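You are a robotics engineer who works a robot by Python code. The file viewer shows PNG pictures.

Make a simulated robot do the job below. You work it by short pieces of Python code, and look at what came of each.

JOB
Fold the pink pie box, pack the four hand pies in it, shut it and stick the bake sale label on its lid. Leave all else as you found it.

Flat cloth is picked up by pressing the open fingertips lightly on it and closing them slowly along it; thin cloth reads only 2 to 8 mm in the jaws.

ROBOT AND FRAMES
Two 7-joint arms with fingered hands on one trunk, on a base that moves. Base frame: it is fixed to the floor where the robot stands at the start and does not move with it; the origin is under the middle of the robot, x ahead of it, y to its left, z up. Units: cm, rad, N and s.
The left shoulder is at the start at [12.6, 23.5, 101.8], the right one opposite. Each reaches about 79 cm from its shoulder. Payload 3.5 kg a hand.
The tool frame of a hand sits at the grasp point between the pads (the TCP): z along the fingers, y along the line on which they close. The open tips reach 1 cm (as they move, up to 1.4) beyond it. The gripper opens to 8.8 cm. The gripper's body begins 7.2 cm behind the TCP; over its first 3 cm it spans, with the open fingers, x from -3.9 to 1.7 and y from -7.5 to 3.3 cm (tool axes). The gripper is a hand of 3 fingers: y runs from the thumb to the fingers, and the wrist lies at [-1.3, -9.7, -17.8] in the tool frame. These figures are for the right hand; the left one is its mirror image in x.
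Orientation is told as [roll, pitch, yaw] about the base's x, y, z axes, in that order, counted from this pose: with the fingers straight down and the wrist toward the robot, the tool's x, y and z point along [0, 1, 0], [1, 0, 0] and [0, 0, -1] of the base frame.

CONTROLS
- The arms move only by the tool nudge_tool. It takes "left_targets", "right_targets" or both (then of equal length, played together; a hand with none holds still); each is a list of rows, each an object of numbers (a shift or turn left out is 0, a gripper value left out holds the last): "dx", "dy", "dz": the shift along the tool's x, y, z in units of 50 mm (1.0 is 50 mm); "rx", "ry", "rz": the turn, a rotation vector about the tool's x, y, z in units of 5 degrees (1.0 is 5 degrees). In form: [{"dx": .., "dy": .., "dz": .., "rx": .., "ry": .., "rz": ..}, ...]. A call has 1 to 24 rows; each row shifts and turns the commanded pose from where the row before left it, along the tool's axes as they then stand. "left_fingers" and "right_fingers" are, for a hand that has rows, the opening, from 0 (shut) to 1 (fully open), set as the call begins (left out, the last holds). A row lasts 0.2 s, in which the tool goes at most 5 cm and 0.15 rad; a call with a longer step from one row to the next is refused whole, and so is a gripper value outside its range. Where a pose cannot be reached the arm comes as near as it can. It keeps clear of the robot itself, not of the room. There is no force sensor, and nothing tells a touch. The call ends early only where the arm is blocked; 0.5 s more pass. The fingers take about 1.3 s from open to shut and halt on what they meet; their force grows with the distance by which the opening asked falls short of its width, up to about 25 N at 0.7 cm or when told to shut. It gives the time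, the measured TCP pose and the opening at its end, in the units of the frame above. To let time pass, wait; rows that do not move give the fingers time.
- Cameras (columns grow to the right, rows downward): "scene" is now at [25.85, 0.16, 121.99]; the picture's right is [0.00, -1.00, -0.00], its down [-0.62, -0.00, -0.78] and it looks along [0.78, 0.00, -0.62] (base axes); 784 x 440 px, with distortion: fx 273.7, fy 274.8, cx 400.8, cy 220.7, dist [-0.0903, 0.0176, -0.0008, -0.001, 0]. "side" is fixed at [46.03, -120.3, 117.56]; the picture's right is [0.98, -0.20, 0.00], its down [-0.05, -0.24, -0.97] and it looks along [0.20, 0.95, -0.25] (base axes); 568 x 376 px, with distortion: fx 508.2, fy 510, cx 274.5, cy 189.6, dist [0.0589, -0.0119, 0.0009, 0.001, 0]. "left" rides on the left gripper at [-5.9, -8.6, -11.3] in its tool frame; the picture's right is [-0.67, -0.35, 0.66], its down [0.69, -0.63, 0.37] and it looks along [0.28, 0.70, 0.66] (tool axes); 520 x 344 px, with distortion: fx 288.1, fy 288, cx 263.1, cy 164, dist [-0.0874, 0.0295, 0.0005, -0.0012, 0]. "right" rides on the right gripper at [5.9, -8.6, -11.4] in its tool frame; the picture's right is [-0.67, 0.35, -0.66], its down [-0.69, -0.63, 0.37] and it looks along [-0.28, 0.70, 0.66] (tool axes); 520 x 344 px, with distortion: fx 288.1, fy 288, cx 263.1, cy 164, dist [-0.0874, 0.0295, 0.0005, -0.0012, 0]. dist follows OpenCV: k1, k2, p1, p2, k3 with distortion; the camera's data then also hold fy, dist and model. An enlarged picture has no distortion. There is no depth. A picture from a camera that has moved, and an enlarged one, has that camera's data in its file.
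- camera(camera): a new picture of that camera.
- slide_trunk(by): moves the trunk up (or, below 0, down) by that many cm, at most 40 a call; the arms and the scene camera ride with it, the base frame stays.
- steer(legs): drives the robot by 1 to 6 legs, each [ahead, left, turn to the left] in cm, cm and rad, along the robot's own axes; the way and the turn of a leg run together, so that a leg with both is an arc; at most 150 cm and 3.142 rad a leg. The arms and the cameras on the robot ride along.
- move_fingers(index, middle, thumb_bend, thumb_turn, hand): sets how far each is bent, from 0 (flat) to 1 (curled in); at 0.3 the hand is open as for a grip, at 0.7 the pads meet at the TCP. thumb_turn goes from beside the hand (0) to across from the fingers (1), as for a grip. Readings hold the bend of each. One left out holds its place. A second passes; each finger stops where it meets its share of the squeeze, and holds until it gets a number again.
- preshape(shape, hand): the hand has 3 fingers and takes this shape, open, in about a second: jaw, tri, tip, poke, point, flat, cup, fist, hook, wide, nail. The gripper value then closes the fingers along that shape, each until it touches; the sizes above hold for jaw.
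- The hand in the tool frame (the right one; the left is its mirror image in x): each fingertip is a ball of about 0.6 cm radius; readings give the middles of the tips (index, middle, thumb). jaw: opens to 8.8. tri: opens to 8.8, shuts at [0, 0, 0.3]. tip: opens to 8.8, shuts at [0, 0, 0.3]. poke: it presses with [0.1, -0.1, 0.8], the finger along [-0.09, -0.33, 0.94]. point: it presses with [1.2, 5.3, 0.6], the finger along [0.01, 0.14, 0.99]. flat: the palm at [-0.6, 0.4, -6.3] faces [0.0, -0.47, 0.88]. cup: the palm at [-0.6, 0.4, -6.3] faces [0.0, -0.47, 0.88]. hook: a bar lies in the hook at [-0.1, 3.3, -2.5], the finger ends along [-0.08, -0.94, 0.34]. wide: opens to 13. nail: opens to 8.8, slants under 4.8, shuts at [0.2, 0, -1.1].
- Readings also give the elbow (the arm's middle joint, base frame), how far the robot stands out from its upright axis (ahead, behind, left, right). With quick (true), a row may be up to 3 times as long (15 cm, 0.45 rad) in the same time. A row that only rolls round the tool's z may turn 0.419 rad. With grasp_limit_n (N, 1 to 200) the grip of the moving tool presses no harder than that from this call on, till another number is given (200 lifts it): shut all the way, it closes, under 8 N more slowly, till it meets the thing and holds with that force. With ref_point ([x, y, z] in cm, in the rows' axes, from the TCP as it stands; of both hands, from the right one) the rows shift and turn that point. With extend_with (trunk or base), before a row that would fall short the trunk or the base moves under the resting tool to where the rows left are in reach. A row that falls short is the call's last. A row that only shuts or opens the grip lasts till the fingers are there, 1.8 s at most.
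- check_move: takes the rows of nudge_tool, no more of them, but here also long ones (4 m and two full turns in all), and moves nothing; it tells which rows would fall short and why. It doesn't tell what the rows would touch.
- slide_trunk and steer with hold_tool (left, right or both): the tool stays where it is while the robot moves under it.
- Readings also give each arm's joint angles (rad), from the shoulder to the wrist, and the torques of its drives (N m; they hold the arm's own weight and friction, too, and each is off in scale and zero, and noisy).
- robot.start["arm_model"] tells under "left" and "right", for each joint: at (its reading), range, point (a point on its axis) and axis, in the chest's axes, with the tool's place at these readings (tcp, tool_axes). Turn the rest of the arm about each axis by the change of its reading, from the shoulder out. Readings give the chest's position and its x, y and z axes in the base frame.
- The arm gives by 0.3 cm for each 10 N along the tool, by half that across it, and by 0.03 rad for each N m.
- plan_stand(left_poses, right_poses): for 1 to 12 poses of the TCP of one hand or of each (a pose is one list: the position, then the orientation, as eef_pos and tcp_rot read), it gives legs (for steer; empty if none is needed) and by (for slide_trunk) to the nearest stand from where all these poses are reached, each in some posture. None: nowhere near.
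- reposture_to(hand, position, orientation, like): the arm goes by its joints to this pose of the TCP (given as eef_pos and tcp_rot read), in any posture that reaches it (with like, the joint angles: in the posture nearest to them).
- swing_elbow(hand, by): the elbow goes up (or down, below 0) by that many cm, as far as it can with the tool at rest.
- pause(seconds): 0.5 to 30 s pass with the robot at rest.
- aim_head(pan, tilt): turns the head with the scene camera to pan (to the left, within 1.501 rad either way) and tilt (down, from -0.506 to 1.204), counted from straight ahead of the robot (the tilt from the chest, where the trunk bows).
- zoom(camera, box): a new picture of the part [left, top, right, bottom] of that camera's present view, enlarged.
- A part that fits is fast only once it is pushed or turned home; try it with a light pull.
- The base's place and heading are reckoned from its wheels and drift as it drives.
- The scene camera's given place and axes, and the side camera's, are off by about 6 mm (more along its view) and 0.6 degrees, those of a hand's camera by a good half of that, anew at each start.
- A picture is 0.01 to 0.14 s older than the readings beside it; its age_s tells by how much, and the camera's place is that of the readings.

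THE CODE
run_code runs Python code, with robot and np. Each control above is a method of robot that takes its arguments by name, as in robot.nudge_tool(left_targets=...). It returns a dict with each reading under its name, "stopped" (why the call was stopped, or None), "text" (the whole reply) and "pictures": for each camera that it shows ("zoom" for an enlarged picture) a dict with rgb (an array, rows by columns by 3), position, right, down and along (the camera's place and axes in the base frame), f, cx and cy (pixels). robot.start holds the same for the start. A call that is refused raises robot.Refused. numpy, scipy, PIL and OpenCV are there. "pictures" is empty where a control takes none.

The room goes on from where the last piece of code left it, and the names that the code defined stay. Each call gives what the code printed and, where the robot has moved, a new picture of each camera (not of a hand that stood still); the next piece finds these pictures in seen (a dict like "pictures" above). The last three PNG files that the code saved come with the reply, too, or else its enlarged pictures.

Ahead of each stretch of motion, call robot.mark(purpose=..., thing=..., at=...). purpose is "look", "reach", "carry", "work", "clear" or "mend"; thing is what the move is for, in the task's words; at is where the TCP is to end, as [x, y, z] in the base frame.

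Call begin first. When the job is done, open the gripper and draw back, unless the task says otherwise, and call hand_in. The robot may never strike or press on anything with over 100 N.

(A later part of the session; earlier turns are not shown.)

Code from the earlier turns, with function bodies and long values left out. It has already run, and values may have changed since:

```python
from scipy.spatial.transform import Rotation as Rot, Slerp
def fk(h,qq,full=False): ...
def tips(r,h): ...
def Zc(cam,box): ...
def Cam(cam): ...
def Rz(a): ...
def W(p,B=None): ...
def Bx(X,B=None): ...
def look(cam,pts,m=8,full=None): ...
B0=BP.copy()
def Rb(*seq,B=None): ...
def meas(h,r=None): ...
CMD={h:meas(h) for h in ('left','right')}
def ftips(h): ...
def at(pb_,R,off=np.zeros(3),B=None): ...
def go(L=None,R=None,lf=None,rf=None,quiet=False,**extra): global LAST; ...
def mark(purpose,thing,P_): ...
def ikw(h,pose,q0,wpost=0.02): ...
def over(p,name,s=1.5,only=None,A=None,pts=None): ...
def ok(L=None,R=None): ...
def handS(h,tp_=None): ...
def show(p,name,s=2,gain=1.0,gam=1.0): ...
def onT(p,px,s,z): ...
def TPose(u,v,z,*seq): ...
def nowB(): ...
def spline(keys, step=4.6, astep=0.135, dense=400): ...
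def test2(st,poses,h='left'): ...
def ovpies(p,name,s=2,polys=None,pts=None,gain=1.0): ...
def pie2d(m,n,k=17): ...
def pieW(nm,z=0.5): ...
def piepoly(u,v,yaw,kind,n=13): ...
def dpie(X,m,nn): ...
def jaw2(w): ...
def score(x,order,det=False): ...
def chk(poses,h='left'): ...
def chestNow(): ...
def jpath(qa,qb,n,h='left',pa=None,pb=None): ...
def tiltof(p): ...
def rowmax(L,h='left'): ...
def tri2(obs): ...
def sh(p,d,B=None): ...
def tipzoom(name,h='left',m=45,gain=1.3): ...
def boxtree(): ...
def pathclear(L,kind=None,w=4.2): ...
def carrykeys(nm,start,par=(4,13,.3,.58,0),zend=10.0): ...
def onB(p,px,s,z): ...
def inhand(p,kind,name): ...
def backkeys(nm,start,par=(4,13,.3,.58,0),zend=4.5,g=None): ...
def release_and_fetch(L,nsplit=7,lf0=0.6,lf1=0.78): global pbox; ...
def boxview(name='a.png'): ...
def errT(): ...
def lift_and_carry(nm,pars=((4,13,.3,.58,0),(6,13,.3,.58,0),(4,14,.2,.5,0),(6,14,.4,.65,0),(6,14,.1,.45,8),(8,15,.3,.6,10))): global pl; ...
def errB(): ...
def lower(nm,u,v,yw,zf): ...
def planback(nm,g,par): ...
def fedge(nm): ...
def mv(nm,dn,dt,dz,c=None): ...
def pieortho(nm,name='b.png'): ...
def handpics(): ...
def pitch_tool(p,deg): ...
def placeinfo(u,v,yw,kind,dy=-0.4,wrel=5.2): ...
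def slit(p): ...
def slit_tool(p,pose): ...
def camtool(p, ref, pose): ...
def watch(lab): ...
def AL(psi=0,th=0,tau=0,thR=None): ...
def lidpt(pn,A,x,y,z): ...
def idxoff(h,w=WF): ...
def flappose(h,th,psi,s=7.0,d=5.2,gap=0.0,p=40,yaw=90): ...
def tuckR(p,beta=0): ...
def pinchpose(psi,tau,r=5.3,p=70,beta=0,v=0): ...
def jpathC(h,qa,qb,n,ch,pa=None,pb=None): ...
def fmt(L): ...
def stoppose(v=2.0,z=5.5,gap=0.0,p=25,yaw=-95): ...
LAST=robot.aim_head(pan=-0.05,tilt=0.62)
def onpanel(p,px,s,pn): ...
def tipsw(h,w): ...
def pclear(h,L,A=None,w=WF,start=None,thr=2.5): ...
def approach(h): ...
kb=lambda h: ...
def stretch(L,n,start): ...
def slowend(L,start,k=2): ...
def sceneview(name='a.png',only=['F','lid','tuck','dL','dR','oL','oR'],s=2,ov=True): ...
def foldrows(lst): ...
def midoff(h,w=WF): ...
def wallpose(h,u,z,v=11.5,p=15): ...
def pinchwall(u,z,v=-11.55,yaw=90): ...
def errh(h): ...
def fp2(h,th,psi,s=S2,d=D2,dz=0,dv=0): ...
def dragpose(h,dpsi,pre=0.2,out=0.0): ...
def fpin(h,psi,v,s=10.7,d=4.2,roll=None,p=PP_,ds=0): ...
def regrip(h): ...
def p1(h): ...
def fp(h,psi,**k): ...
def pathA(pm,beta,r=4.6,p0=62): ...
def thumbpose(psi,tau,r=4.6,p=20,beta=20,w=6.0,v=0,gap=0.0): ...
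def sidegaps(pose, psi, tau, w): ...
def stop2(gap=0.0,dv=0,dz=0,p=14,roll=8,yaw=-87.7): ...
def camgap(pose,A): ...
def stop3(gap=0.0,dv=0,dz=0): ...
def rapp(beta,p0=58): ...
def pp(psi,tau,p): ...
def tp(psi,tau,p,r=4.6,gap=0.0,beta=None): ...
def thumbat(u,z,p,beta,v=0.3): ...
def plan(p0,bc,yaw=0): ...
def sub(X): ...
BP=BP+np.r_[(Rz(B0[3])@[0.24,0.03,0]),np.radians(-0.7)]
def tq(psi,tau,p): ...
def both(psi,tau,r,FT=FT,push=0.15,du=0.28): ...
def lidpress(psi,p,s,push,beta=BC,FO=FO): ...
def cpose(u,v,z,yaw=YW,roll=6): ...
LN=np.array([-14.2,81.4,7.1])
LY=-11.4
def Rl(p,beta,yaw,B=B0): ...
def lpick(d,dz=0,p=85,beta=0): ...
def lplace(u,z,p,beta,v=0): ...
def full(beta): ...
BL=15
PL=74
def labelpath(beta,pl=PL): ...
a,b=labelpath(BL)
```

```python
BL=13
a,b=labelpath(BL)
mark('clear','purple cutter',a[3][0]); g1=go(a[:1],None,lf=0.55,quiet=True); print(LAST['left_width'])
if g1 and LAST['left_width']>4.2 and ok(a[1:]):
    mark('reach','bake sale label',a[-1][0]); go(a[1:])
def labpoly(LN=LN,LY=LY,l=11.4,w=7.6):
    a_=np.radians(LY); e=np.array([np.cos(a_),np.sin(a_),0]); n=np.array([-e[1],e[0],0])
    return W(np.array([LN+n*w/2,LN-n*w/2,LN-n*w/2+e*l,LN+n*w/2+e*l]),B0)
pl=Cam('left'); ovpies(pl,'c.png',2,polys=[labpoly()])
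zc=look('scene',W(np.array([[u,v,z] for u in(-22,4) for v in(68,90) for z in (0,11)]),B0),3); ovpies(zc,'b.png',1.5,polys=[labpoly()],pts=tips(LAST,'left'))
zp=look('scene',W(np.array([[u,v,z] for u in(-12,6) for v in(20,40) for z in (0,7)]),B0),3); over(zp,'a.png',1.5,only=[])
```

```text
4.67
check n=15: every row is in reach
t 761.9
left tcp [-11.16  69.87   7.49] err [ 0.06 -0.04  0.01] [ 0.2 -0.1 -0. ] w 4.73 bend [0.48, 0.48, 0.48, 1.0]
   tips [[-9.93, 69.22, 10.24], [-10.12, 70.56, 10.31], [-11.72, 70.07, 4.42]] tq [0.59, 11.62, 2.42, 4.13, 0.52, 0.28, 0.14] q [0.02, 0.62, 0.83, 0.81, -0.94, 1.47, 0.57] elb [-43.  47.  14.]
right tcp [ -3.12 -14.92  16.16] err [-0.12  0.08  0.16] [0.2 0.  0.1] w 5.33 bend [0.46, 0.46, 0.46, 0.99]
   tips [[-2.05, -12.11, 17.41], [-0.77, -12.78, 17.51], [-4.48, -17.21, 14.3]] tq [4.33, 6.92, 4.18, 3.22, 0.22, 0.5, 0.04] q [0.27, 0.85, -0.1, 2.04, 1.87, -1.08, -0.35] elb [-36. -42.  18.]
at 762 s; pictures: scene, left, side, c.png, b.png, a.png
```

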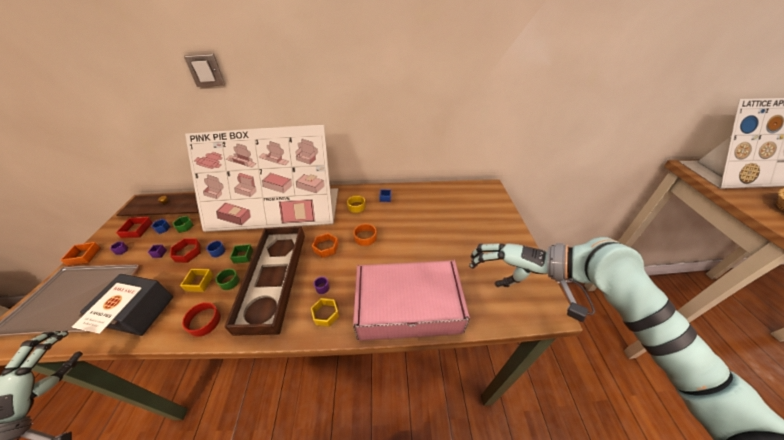

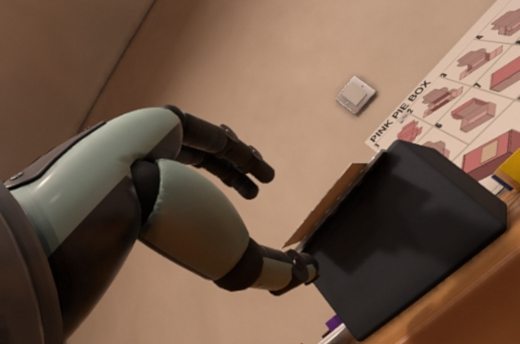

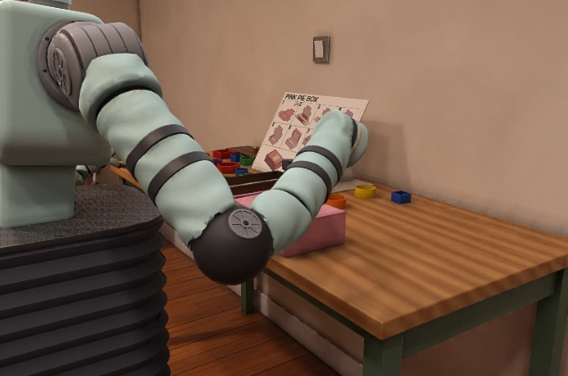

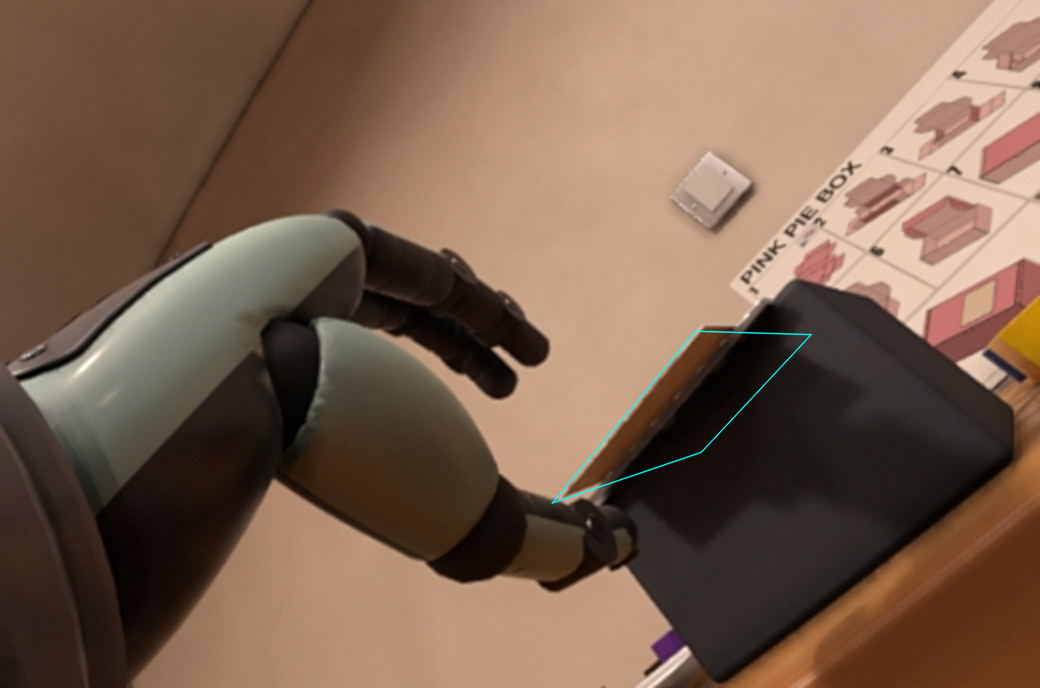

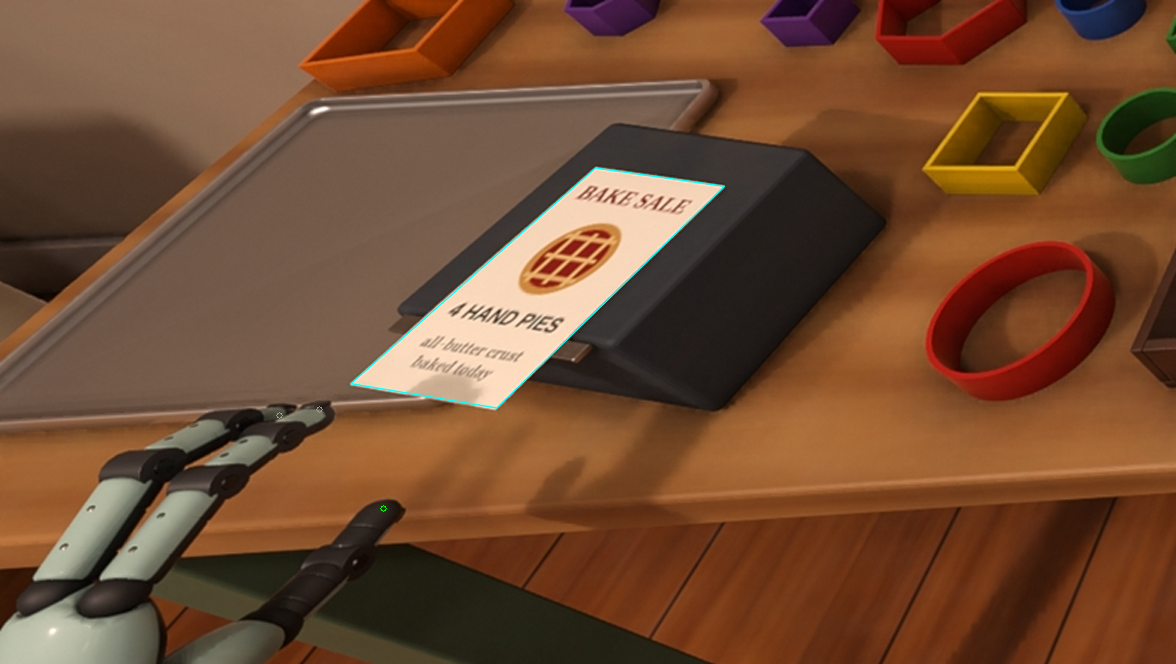

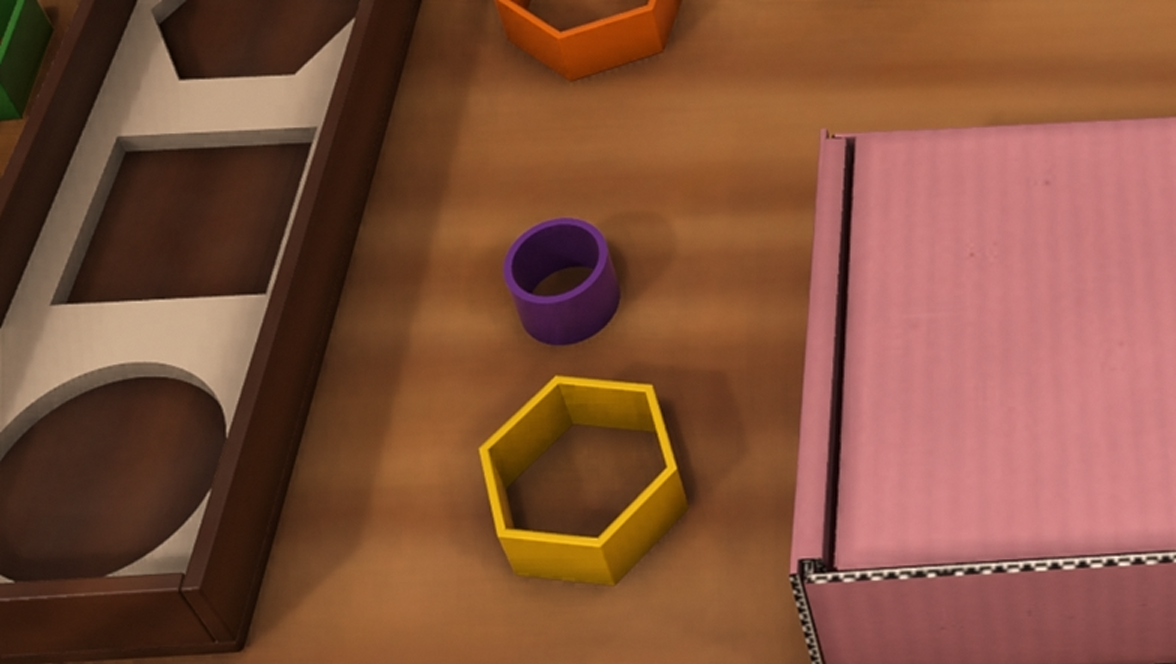

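```python
zh=look('left',labpoly()[:2],40); ovpies(zh,'c.png',2,polys=[labpoly()],gain=1.6)
```

```text
at 762 s; pictures: c.png
```

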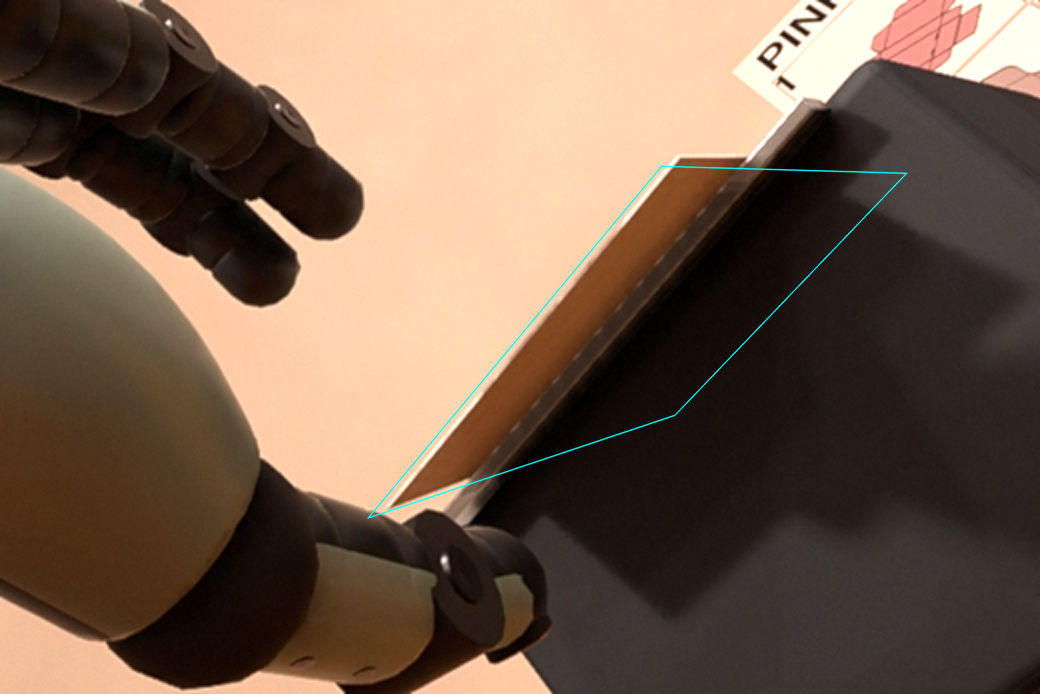

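```python
cR_,r1=tri2([(zh,(677,154),2),(zc,(497,408),1.5)]); cL_,r2=tri2([(zh,(383,509),2),(zc,(352,384),1.5)]); pR_,r3=tri2([(zh,(806,99),2),(zc,(578,362),1.5)])
cR_,cL_,pR_=[Bx(x,B0) for x in(cR_,cL_,pR_)]; print(cR_.round(2),r1,cL_.round(2),r2,pR_.round(2),r3)
LN=(cR_+cL_)/2; d=cL_-cR_; LY=float(np.degrees(np.arctan2(d[1],d[0]))-90); print(LN.round(2),LY,np.linalg.norm(d))
e=np.array([np.cos(np.radians(LY)),np.sin(np.radians(LY)),0]); print('plate at',(pR_-LN)@e)
far=[onT(zc,px,1.5,LN[2]) for px in[(596,168),(724,186)]]; print(far,[(f-LN)@e for f in far], np.degrees(np.arctan2(*(np.mean(far,0)-LN)[[1,0]])))
```

```text
[-14.98  77.48   7.11] [0.09, 0.09] [-13.47  84.89   7.09] [0.1, 0.1] [-12.93  75.8    6.96] [0.03, 0.03]
[-14.23  81.19   7.1 ] -11.567000579384825 7.565936320331668
plate at 2.345912178695738
[array([-2.307, 82.804,  7.1  ]), array([-3.79 , 75.412,  7.1  ])] [11.351299754303449, 11.380995183507693] -10.531106900302909
at 762 s; pictures: none, as the robot has not moved
```

```python
LY=-11.0
L=spline([CMD['left'],lpick(-0.8,0.0,PL,BL),lpick(1.1,-0.03,PL,BL)],step=1.5)
if ok(L):
    mark('reach','bake sale label',L[-1][0]); go(L,None,lf=0.3,quiet=True)
    print(Bx(tips(LAST,'left'),B0).round(2))
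    go([CMD['left']],None,lf=0.0,grasp_limit_n=10); print(ftips('left'),Bx(tips(LAST,'left'),B0).round(2))
zh=look('left',labpoly(LN,LY)[:2],40); ovpies(zh,'c.png',2,polys=[labpoly(LN,LY)],gain=1.6)
zc=look('scene',W(np.array([[u,v,z] for u in(-22,4) for v in(68,90) for z in (0,11)]),B0),3); ovpies(zc,'b.png',1.5,polys=[labpoly(LN,LY)],pts=tips(LAST,'left'))
```

```text
check n=3: every row is in reach
[[-12.58  80.36   8.86]
 [-12.68  81.73   8.97]
 [-13.65  81.09   5.16]]
t 764.6
left tcp [-6.97 68.89  7.1 ] err [ 0.26 -0.01 -0.05] [ 0.2 -0.1  0.2] w 0.07 bend [0.69, 0.69, 0.71, 1.0]
   tips [[-6.53, 68.41, 7.7], [-6.55, 69.87, 7.75], [-6.94, 68.85, 6.67]] tq [0.53, 10.59, 1.71, 3.27, 0.12, 0.03, 0.11] q [0.1, 0.61, 0.79, 0.78, -0.94, 1.41, 0.55] elb [-40.  47.  14.]
right tcp [ -3.12 -14.97  16.14] err [-0.12  0.03  0.14] [0.2 0.  0.1] w 5.33 bend [0.46, 0.46, 0.46, 0.99]
   tips [[-2.05, -12.15, 17.39], [-0.76, -12.82, 17.49], [-4.48, -17.26, 14.28]] tq [4.55, 6.56, 4.35, 3.12, 0.22, 0.44, 0.02] q [0.27, 0.85, -0.1, 2.04, 1.87, -1.08, -0.35] elb [-36. -42.  18.]
[[-0.45  0.72  0.24]
 [ 1.01  0.68  0.28]
 [-0.06 -0.4   0.14]] [[-12.74  80.48   7.7 ]
 [-12.76  81.94   7.75]
 [-13.15  80.92   6.67]]
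at 765 s; pictures: scene, left, side, c.png, b.png
```

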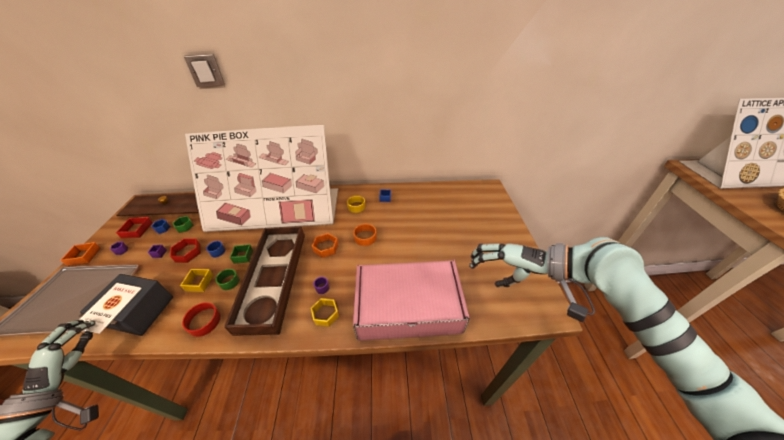

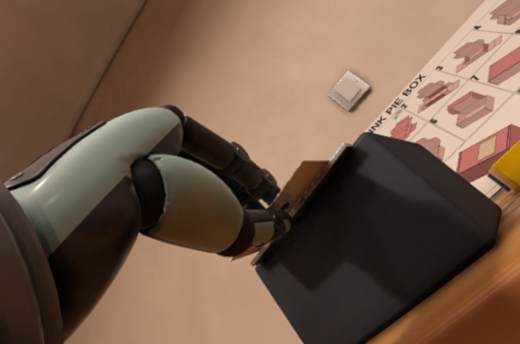

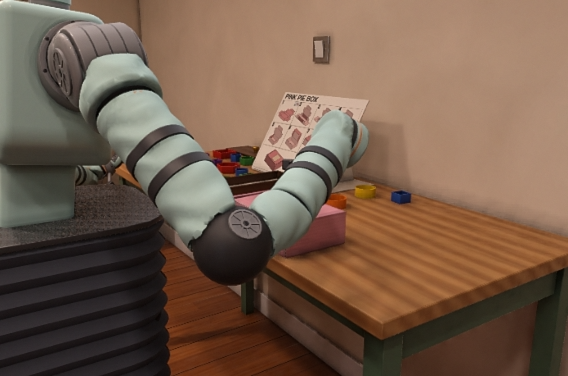

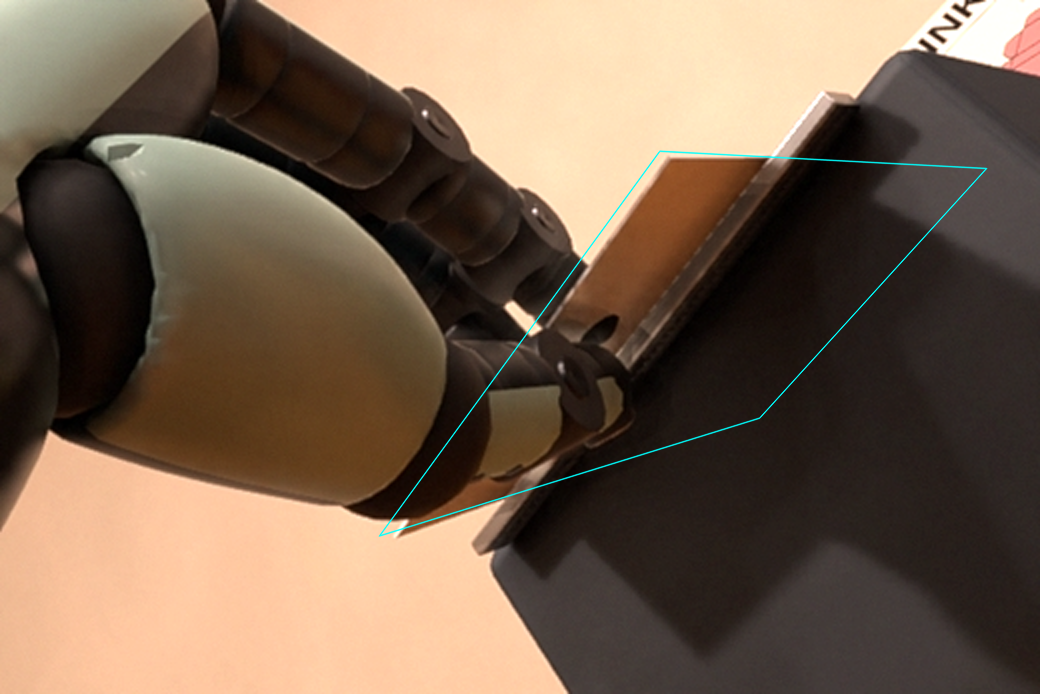

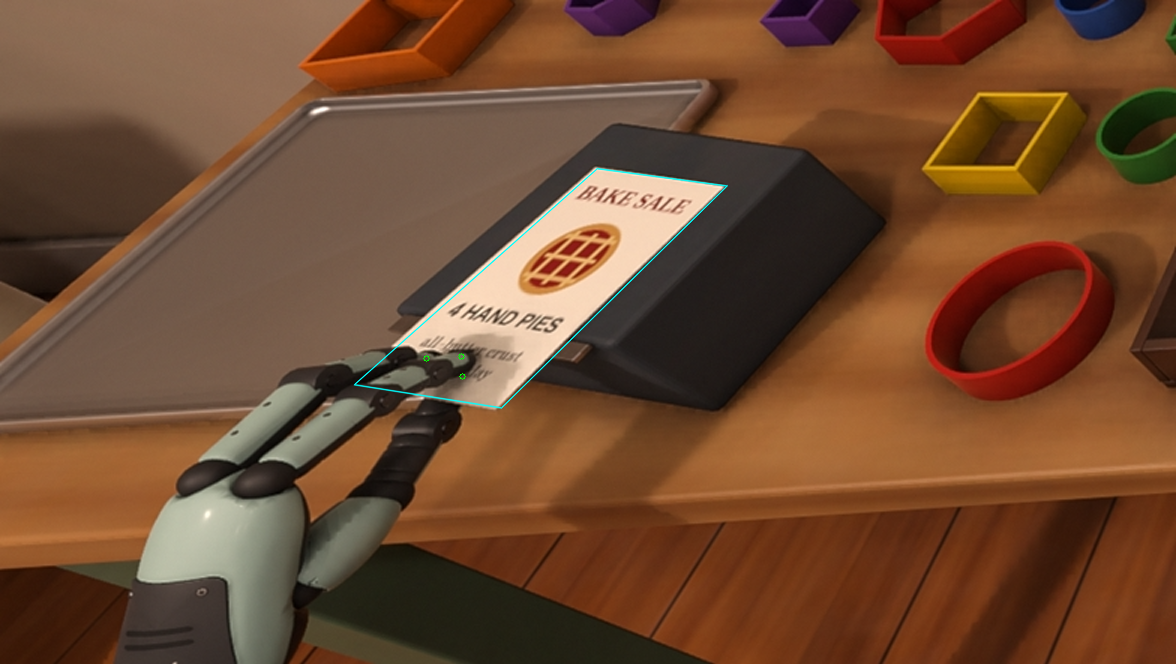

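```python
L=[lpick(1.1,0.3,73.5,BL),lpick(1.12,0.8,72,BL),lpick(1.2,1.5,69,BL),lpick(1.35,2.3,66,BL)]
if ok(L):
    mark('work','bake sale label',L[-1][0]); go(L); print(ftips('left'),Bx(tips(LAST,'left'),B0).round(2))
zh=look('left',np.vstack([labpoly(LN,LY),labpoly(LN+[0,0,2.5],LY)]),30); ovpies(zh,'c.png',2,polys=[labpoly(LN,LY)],gain=1.6)
zc=look('scene',W(np.array([[u,v,z] for u in(-22,4) for v in(68,90) for z in (0,11)]),B0),3); ovpies(zc,'b.png',1.5,polys=[labpoly(LN,LY)],pts=tips(LAST,'left'))
```

```text
check n=4: every row is in reach
t 765.9
left tcp [-6.98 68.9   9.6 ] err [-0.02  0.06  0.08] [ 0.1 -0.2 -0. ] w 0.01 bend [0.7, 0.7, 0.7, 1.0]
   tips [[-6.47, 68.47, 9.98], [-6.55, 69.8, 10.03], [-6.94, 68.89, 9.26]] tq [2.19, 11.67, 2.65, 4.13, 0.54, 0.3, 0.07] q [0.0, 0.6, 0.8, 1.06, -1.0, 1.14, 0.84] elb [-43.  47.  14.]
right tcp [ -3.   -14.92  16.18] err [0.   0.08 0.18] [ 0.1 -0.   0.1] w 5.33 bend [0.46, 0.46, 0.46, 0.99]
   tips [[-1.93, -12.1, 17.43], [-0.65, -12.77, 17.53], [-4.36, -17.21, 14.32]] tq [4.8, 6.21, 4.29, 2.83, 0.28, 0.45, -0.07] q [0.27, 0.86, -0.1, 2.05, 1.87, -1.08, -0.35] elb [-36. -42.  18.]
[[-0.4   0.59  0.3 ]
 [ 0.93  0.5   0.28]
 [-0.04 -0.29  0.17]] [[-12.68  80.54   9.98]
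 [-12.75  81.87  10.03]
 [-13.15  80.96   9.26]]
at 766 s; pictures: scene, left, side, c.png, b.png
```

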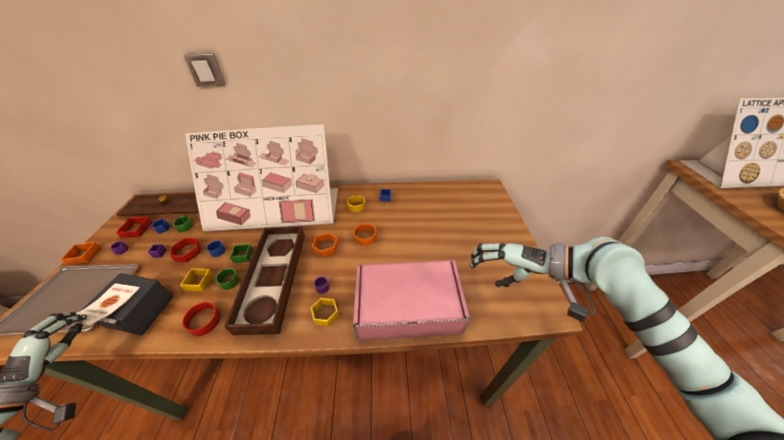

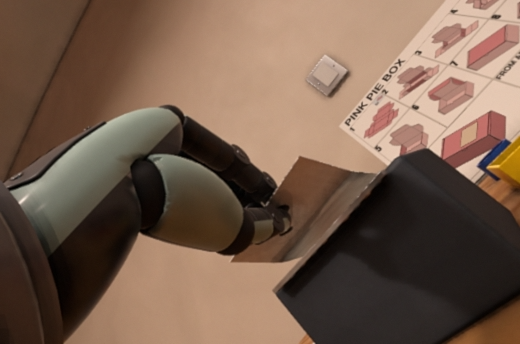

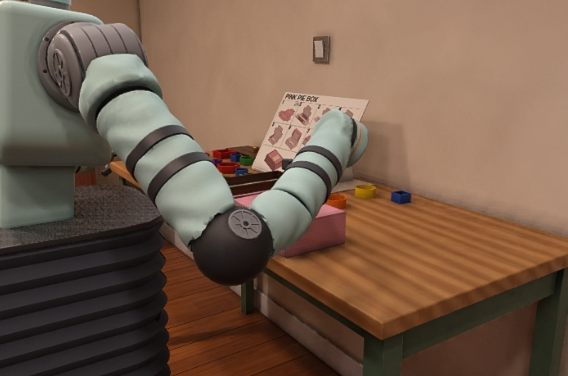

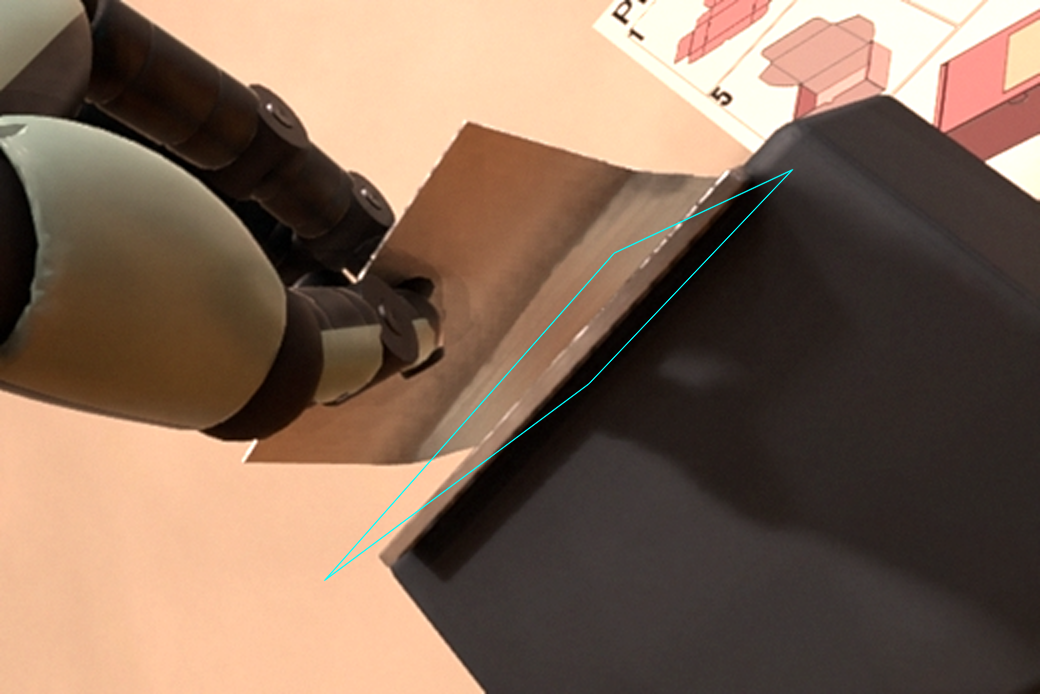

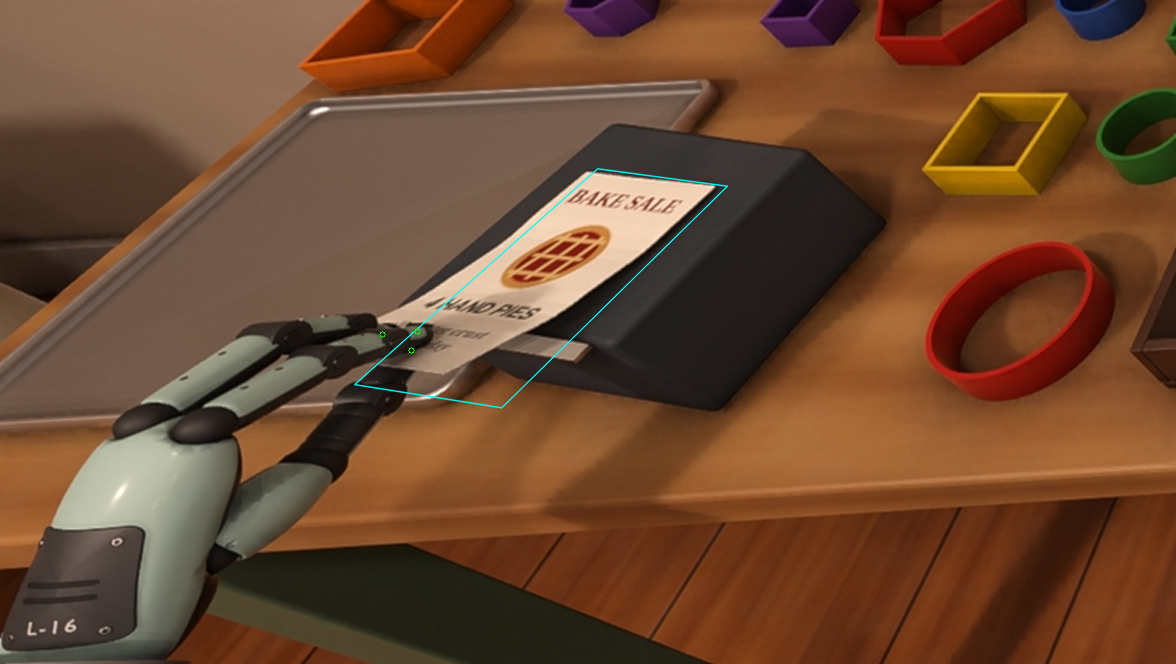

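```python
L=spline([CMD['left'],lpick(1.8,5,66,BL),lpick(2.0,9,68,BL),at([-12.3,72,19.5],Rl(72,BL,-9),B=B0),at([-11.5,45,20.5],Rl(74,BL,-4),B=B0),lplace(-4.7,20,74,BL,6)],step=3.6)
print(len(L)); 
if ok(L):
    mark('carry','bake sale label',L[-1][0]); go(L); print(ftips('left'))
P_=meas('left')[0]; box_=np.array([P_+Rz(BP[3])@[u,v,z] for u in(-3,12) for v in(-6,6) for z in(-11,3)])
zh=look('left',box_,10); ovpies(zh,'c.png',2,polys=[],gain=1.3)
zc=look('scene',box_,3); ovpies(zc,'b.png',1.5,polys=[],pts=tips(LAST,'left'))
zs=look('side',box_,3); ovpies(zs,'a.png',1.5,polys=[])
```

```text
20
check n=20: every row is in reach
t 772.9
left tcp [-4.98  5.86 20.04] err [ 0.   -0.07 -0.04] [ 0.  -0.2 -0.2] w 0.01 bend [0.7, 0.71, 0.71, 1.0]
   tips [[-4.42, 5.46, 20.39], [-4.82, 6.85, 20.4], [-4.89, 5.86, 19.71]] tq [4.37, -3.88, 0.78, 4.36, -0.55, -0.23, 0.15] q [0.26, 0.09, -0.99, 1.96, 1.03, 1.44, -2.32] elb [-37.  28.   8.]
right tcp [ -3.15 -15.17  16.15] err [-0.15 -0.17  0.15] [ 0.3 -0.   0.1] w 5.33 bend [0.46, 0.46, 0.46, 0.99]
   tips [[-2.09, -12.35, 17.41], [-0.8, -13.03, 17.51], [-4.52, -17.46, 14.28]] tq [4.99, 6.52, 4.03, 2.69, 0.3, 0.48, -0.02] q [0.27, 0.86, -0.1, 2.05, 1.87, -1.08, -0.35] elb [-36. -42.  18.]
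[[-0.49  0.49  0.34]
 [ 0.95  0.39  0.27]
 [-0.04 -0.29  0.17]]
at 773 s; pictures: scene, left, side, c.png, b.png, a.png
```

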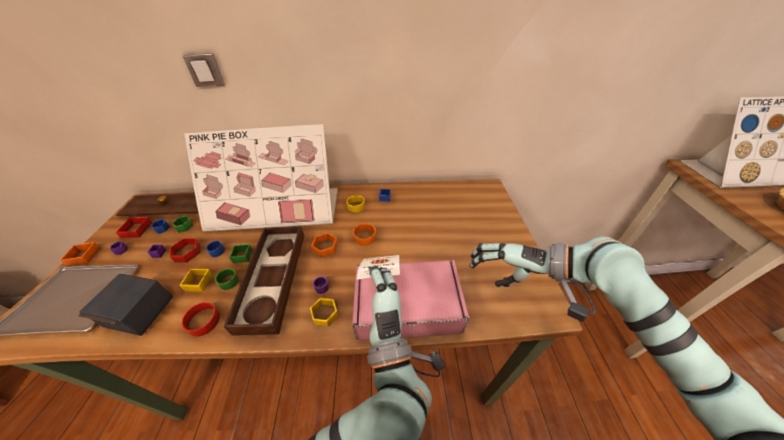

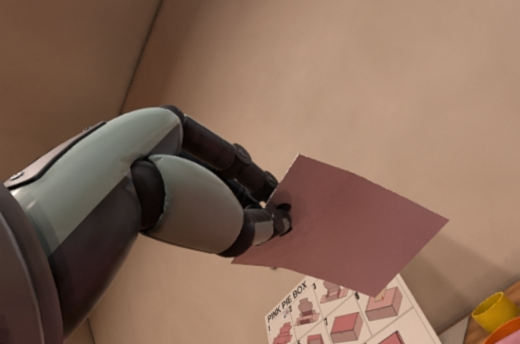

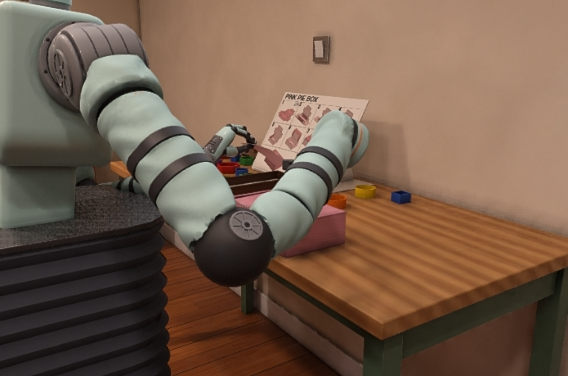

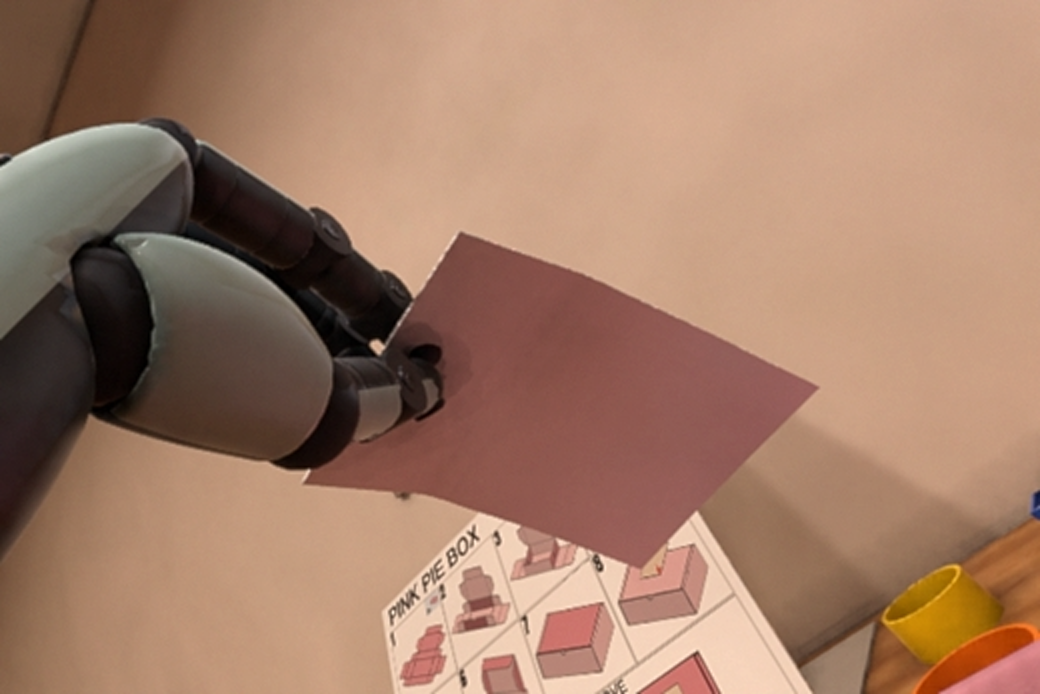

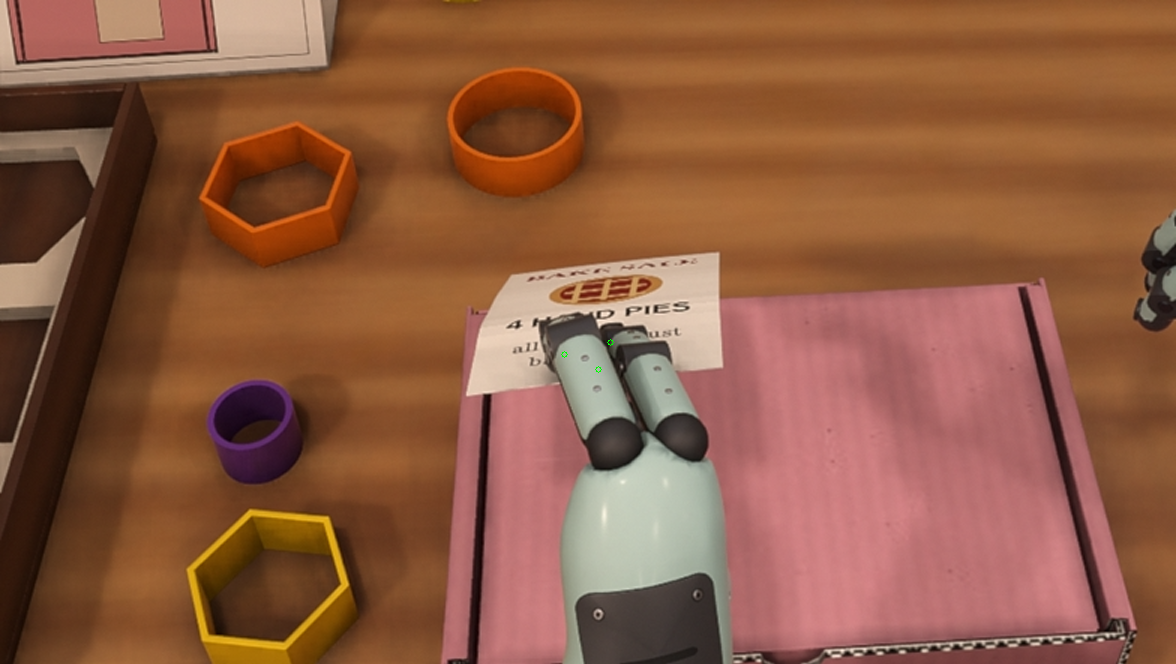

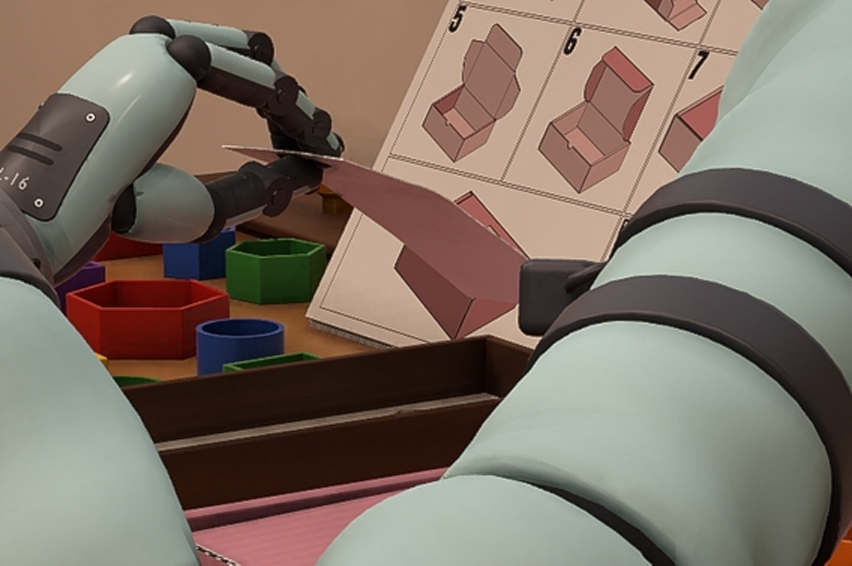

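```python
ZS=sceneview('a.png',ov=False)
C=[]
for nm,a_,b_ in[('nR',(460,233),(722,367)),('nL',(304,485),(467,395)),('fR',(820,387),(719,252)),('fL',(639,569),(511,275))]:
    X,r_=tri2([(zh,a_,2),(zc,b_,1.5)]); C.append(X); print(nm,Bx(X).round(2),r_)
C=np.array(C); P_,R_=meas('left'); CT=(C-P_)@R_; print(CT.round(2))
Cb=Bx(C); print(np.linalg.norm(Cb[0]-Cb[1]),np.linalg.norm(Cb[2]-Cb[3]),np.linalg.norm(Cb[0]-Cb[2]))
for d in (Cb[1]-Cb[0],Cb[3]-Cb[2]): print('edge yaw',np.degrees(np.arctan2(d[1],d[0]))-90,'roll',np.degrees(np.arcsin(d[2]/np.linalg.norm(d))))
```

```text
nR [-5.48  2.14 20.34] [0.01, 0.01]
nL [-5.58  9.76 19.65] [0.01, 0.01]
fR [ 4.09  1.74 14.22] [0.03, 0.03]
fL [ 3.94  9.41 13.59] [0.02, 0.02]
[[-3.51  0.16 -1.38]
 [ 3.9  -0.55  0.4 ]
 [-6.31 -3.12  9.14]
 [ 1.16 -3.78 10.87]]
7.656370715836024 7.70270502674636 11.370450948629548
edge yaw 0.7393528300651013 roll -5.213539843185178
edge yaw 1.1503874475063185 roll -4.709418780528821
at 773 s; pictures: a.png
```

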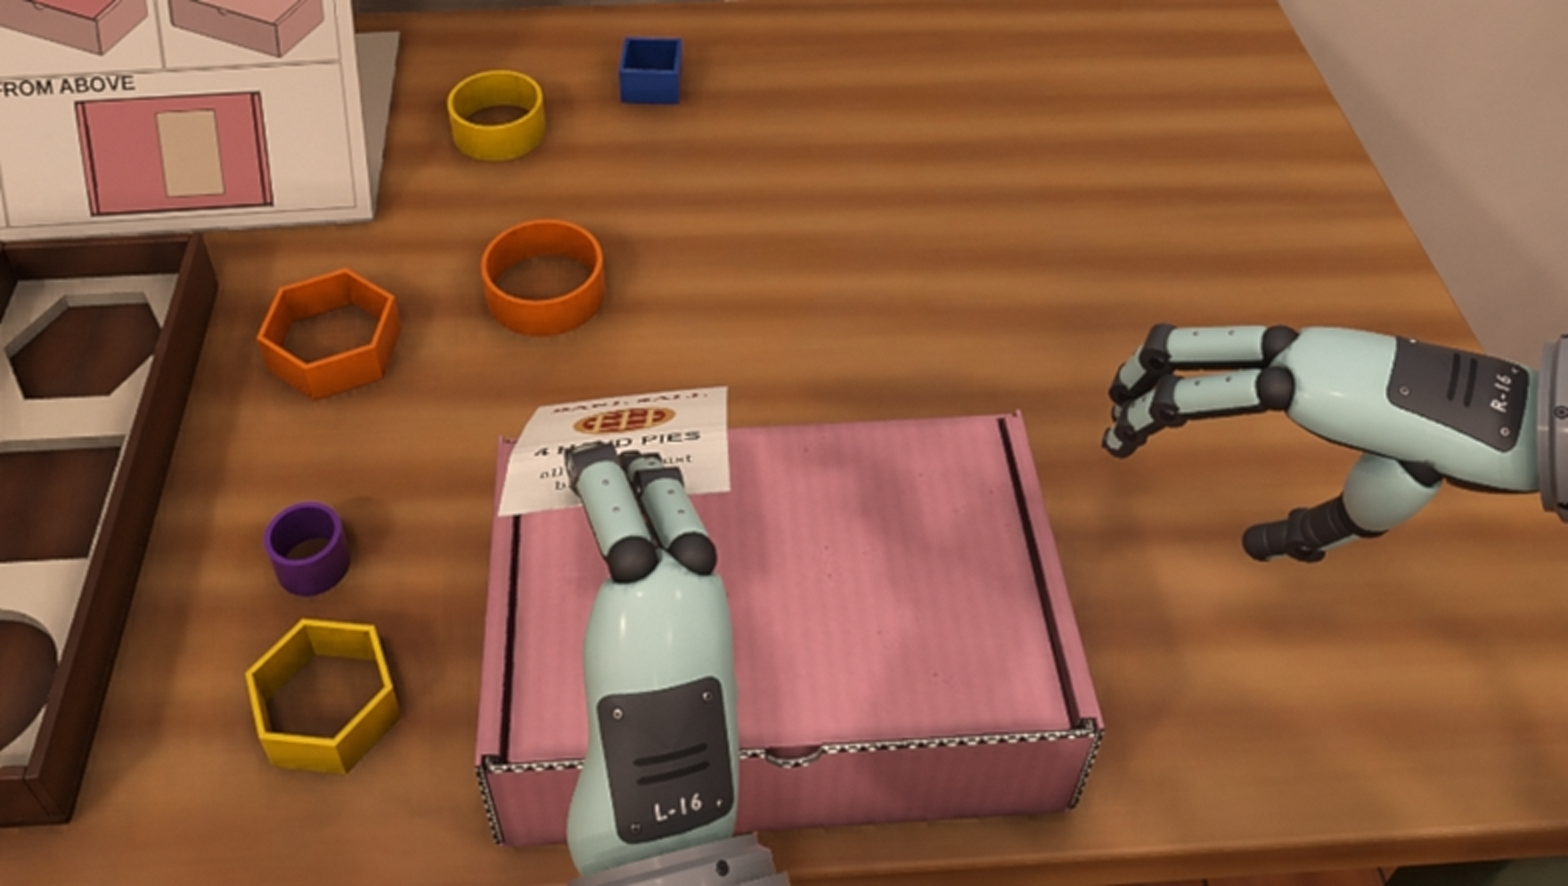

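```python
zk=Zc('scene',[255,188,335,232]); show(zk,'a.png',1.6,1.1)
zk2=Zc('scene',[185,120,340,235]); show(zk2,'b.png',2,1.1)
print([Bx(W(onT(ZS,px,2,7.2),B0)).round(2) for px in[(524,440),(998,420),(508,758),(1069,728)]])
```

```text
[array([ 7.34, 10.82,  7.2 ]), array([  7.33, -10.86,   7.2 ]), array([-7.72, 10.64,  7.2 ]), array([ -7.67, -10.77,   7.2 ])]
at 773 s; pictures: a.png, b.png
```

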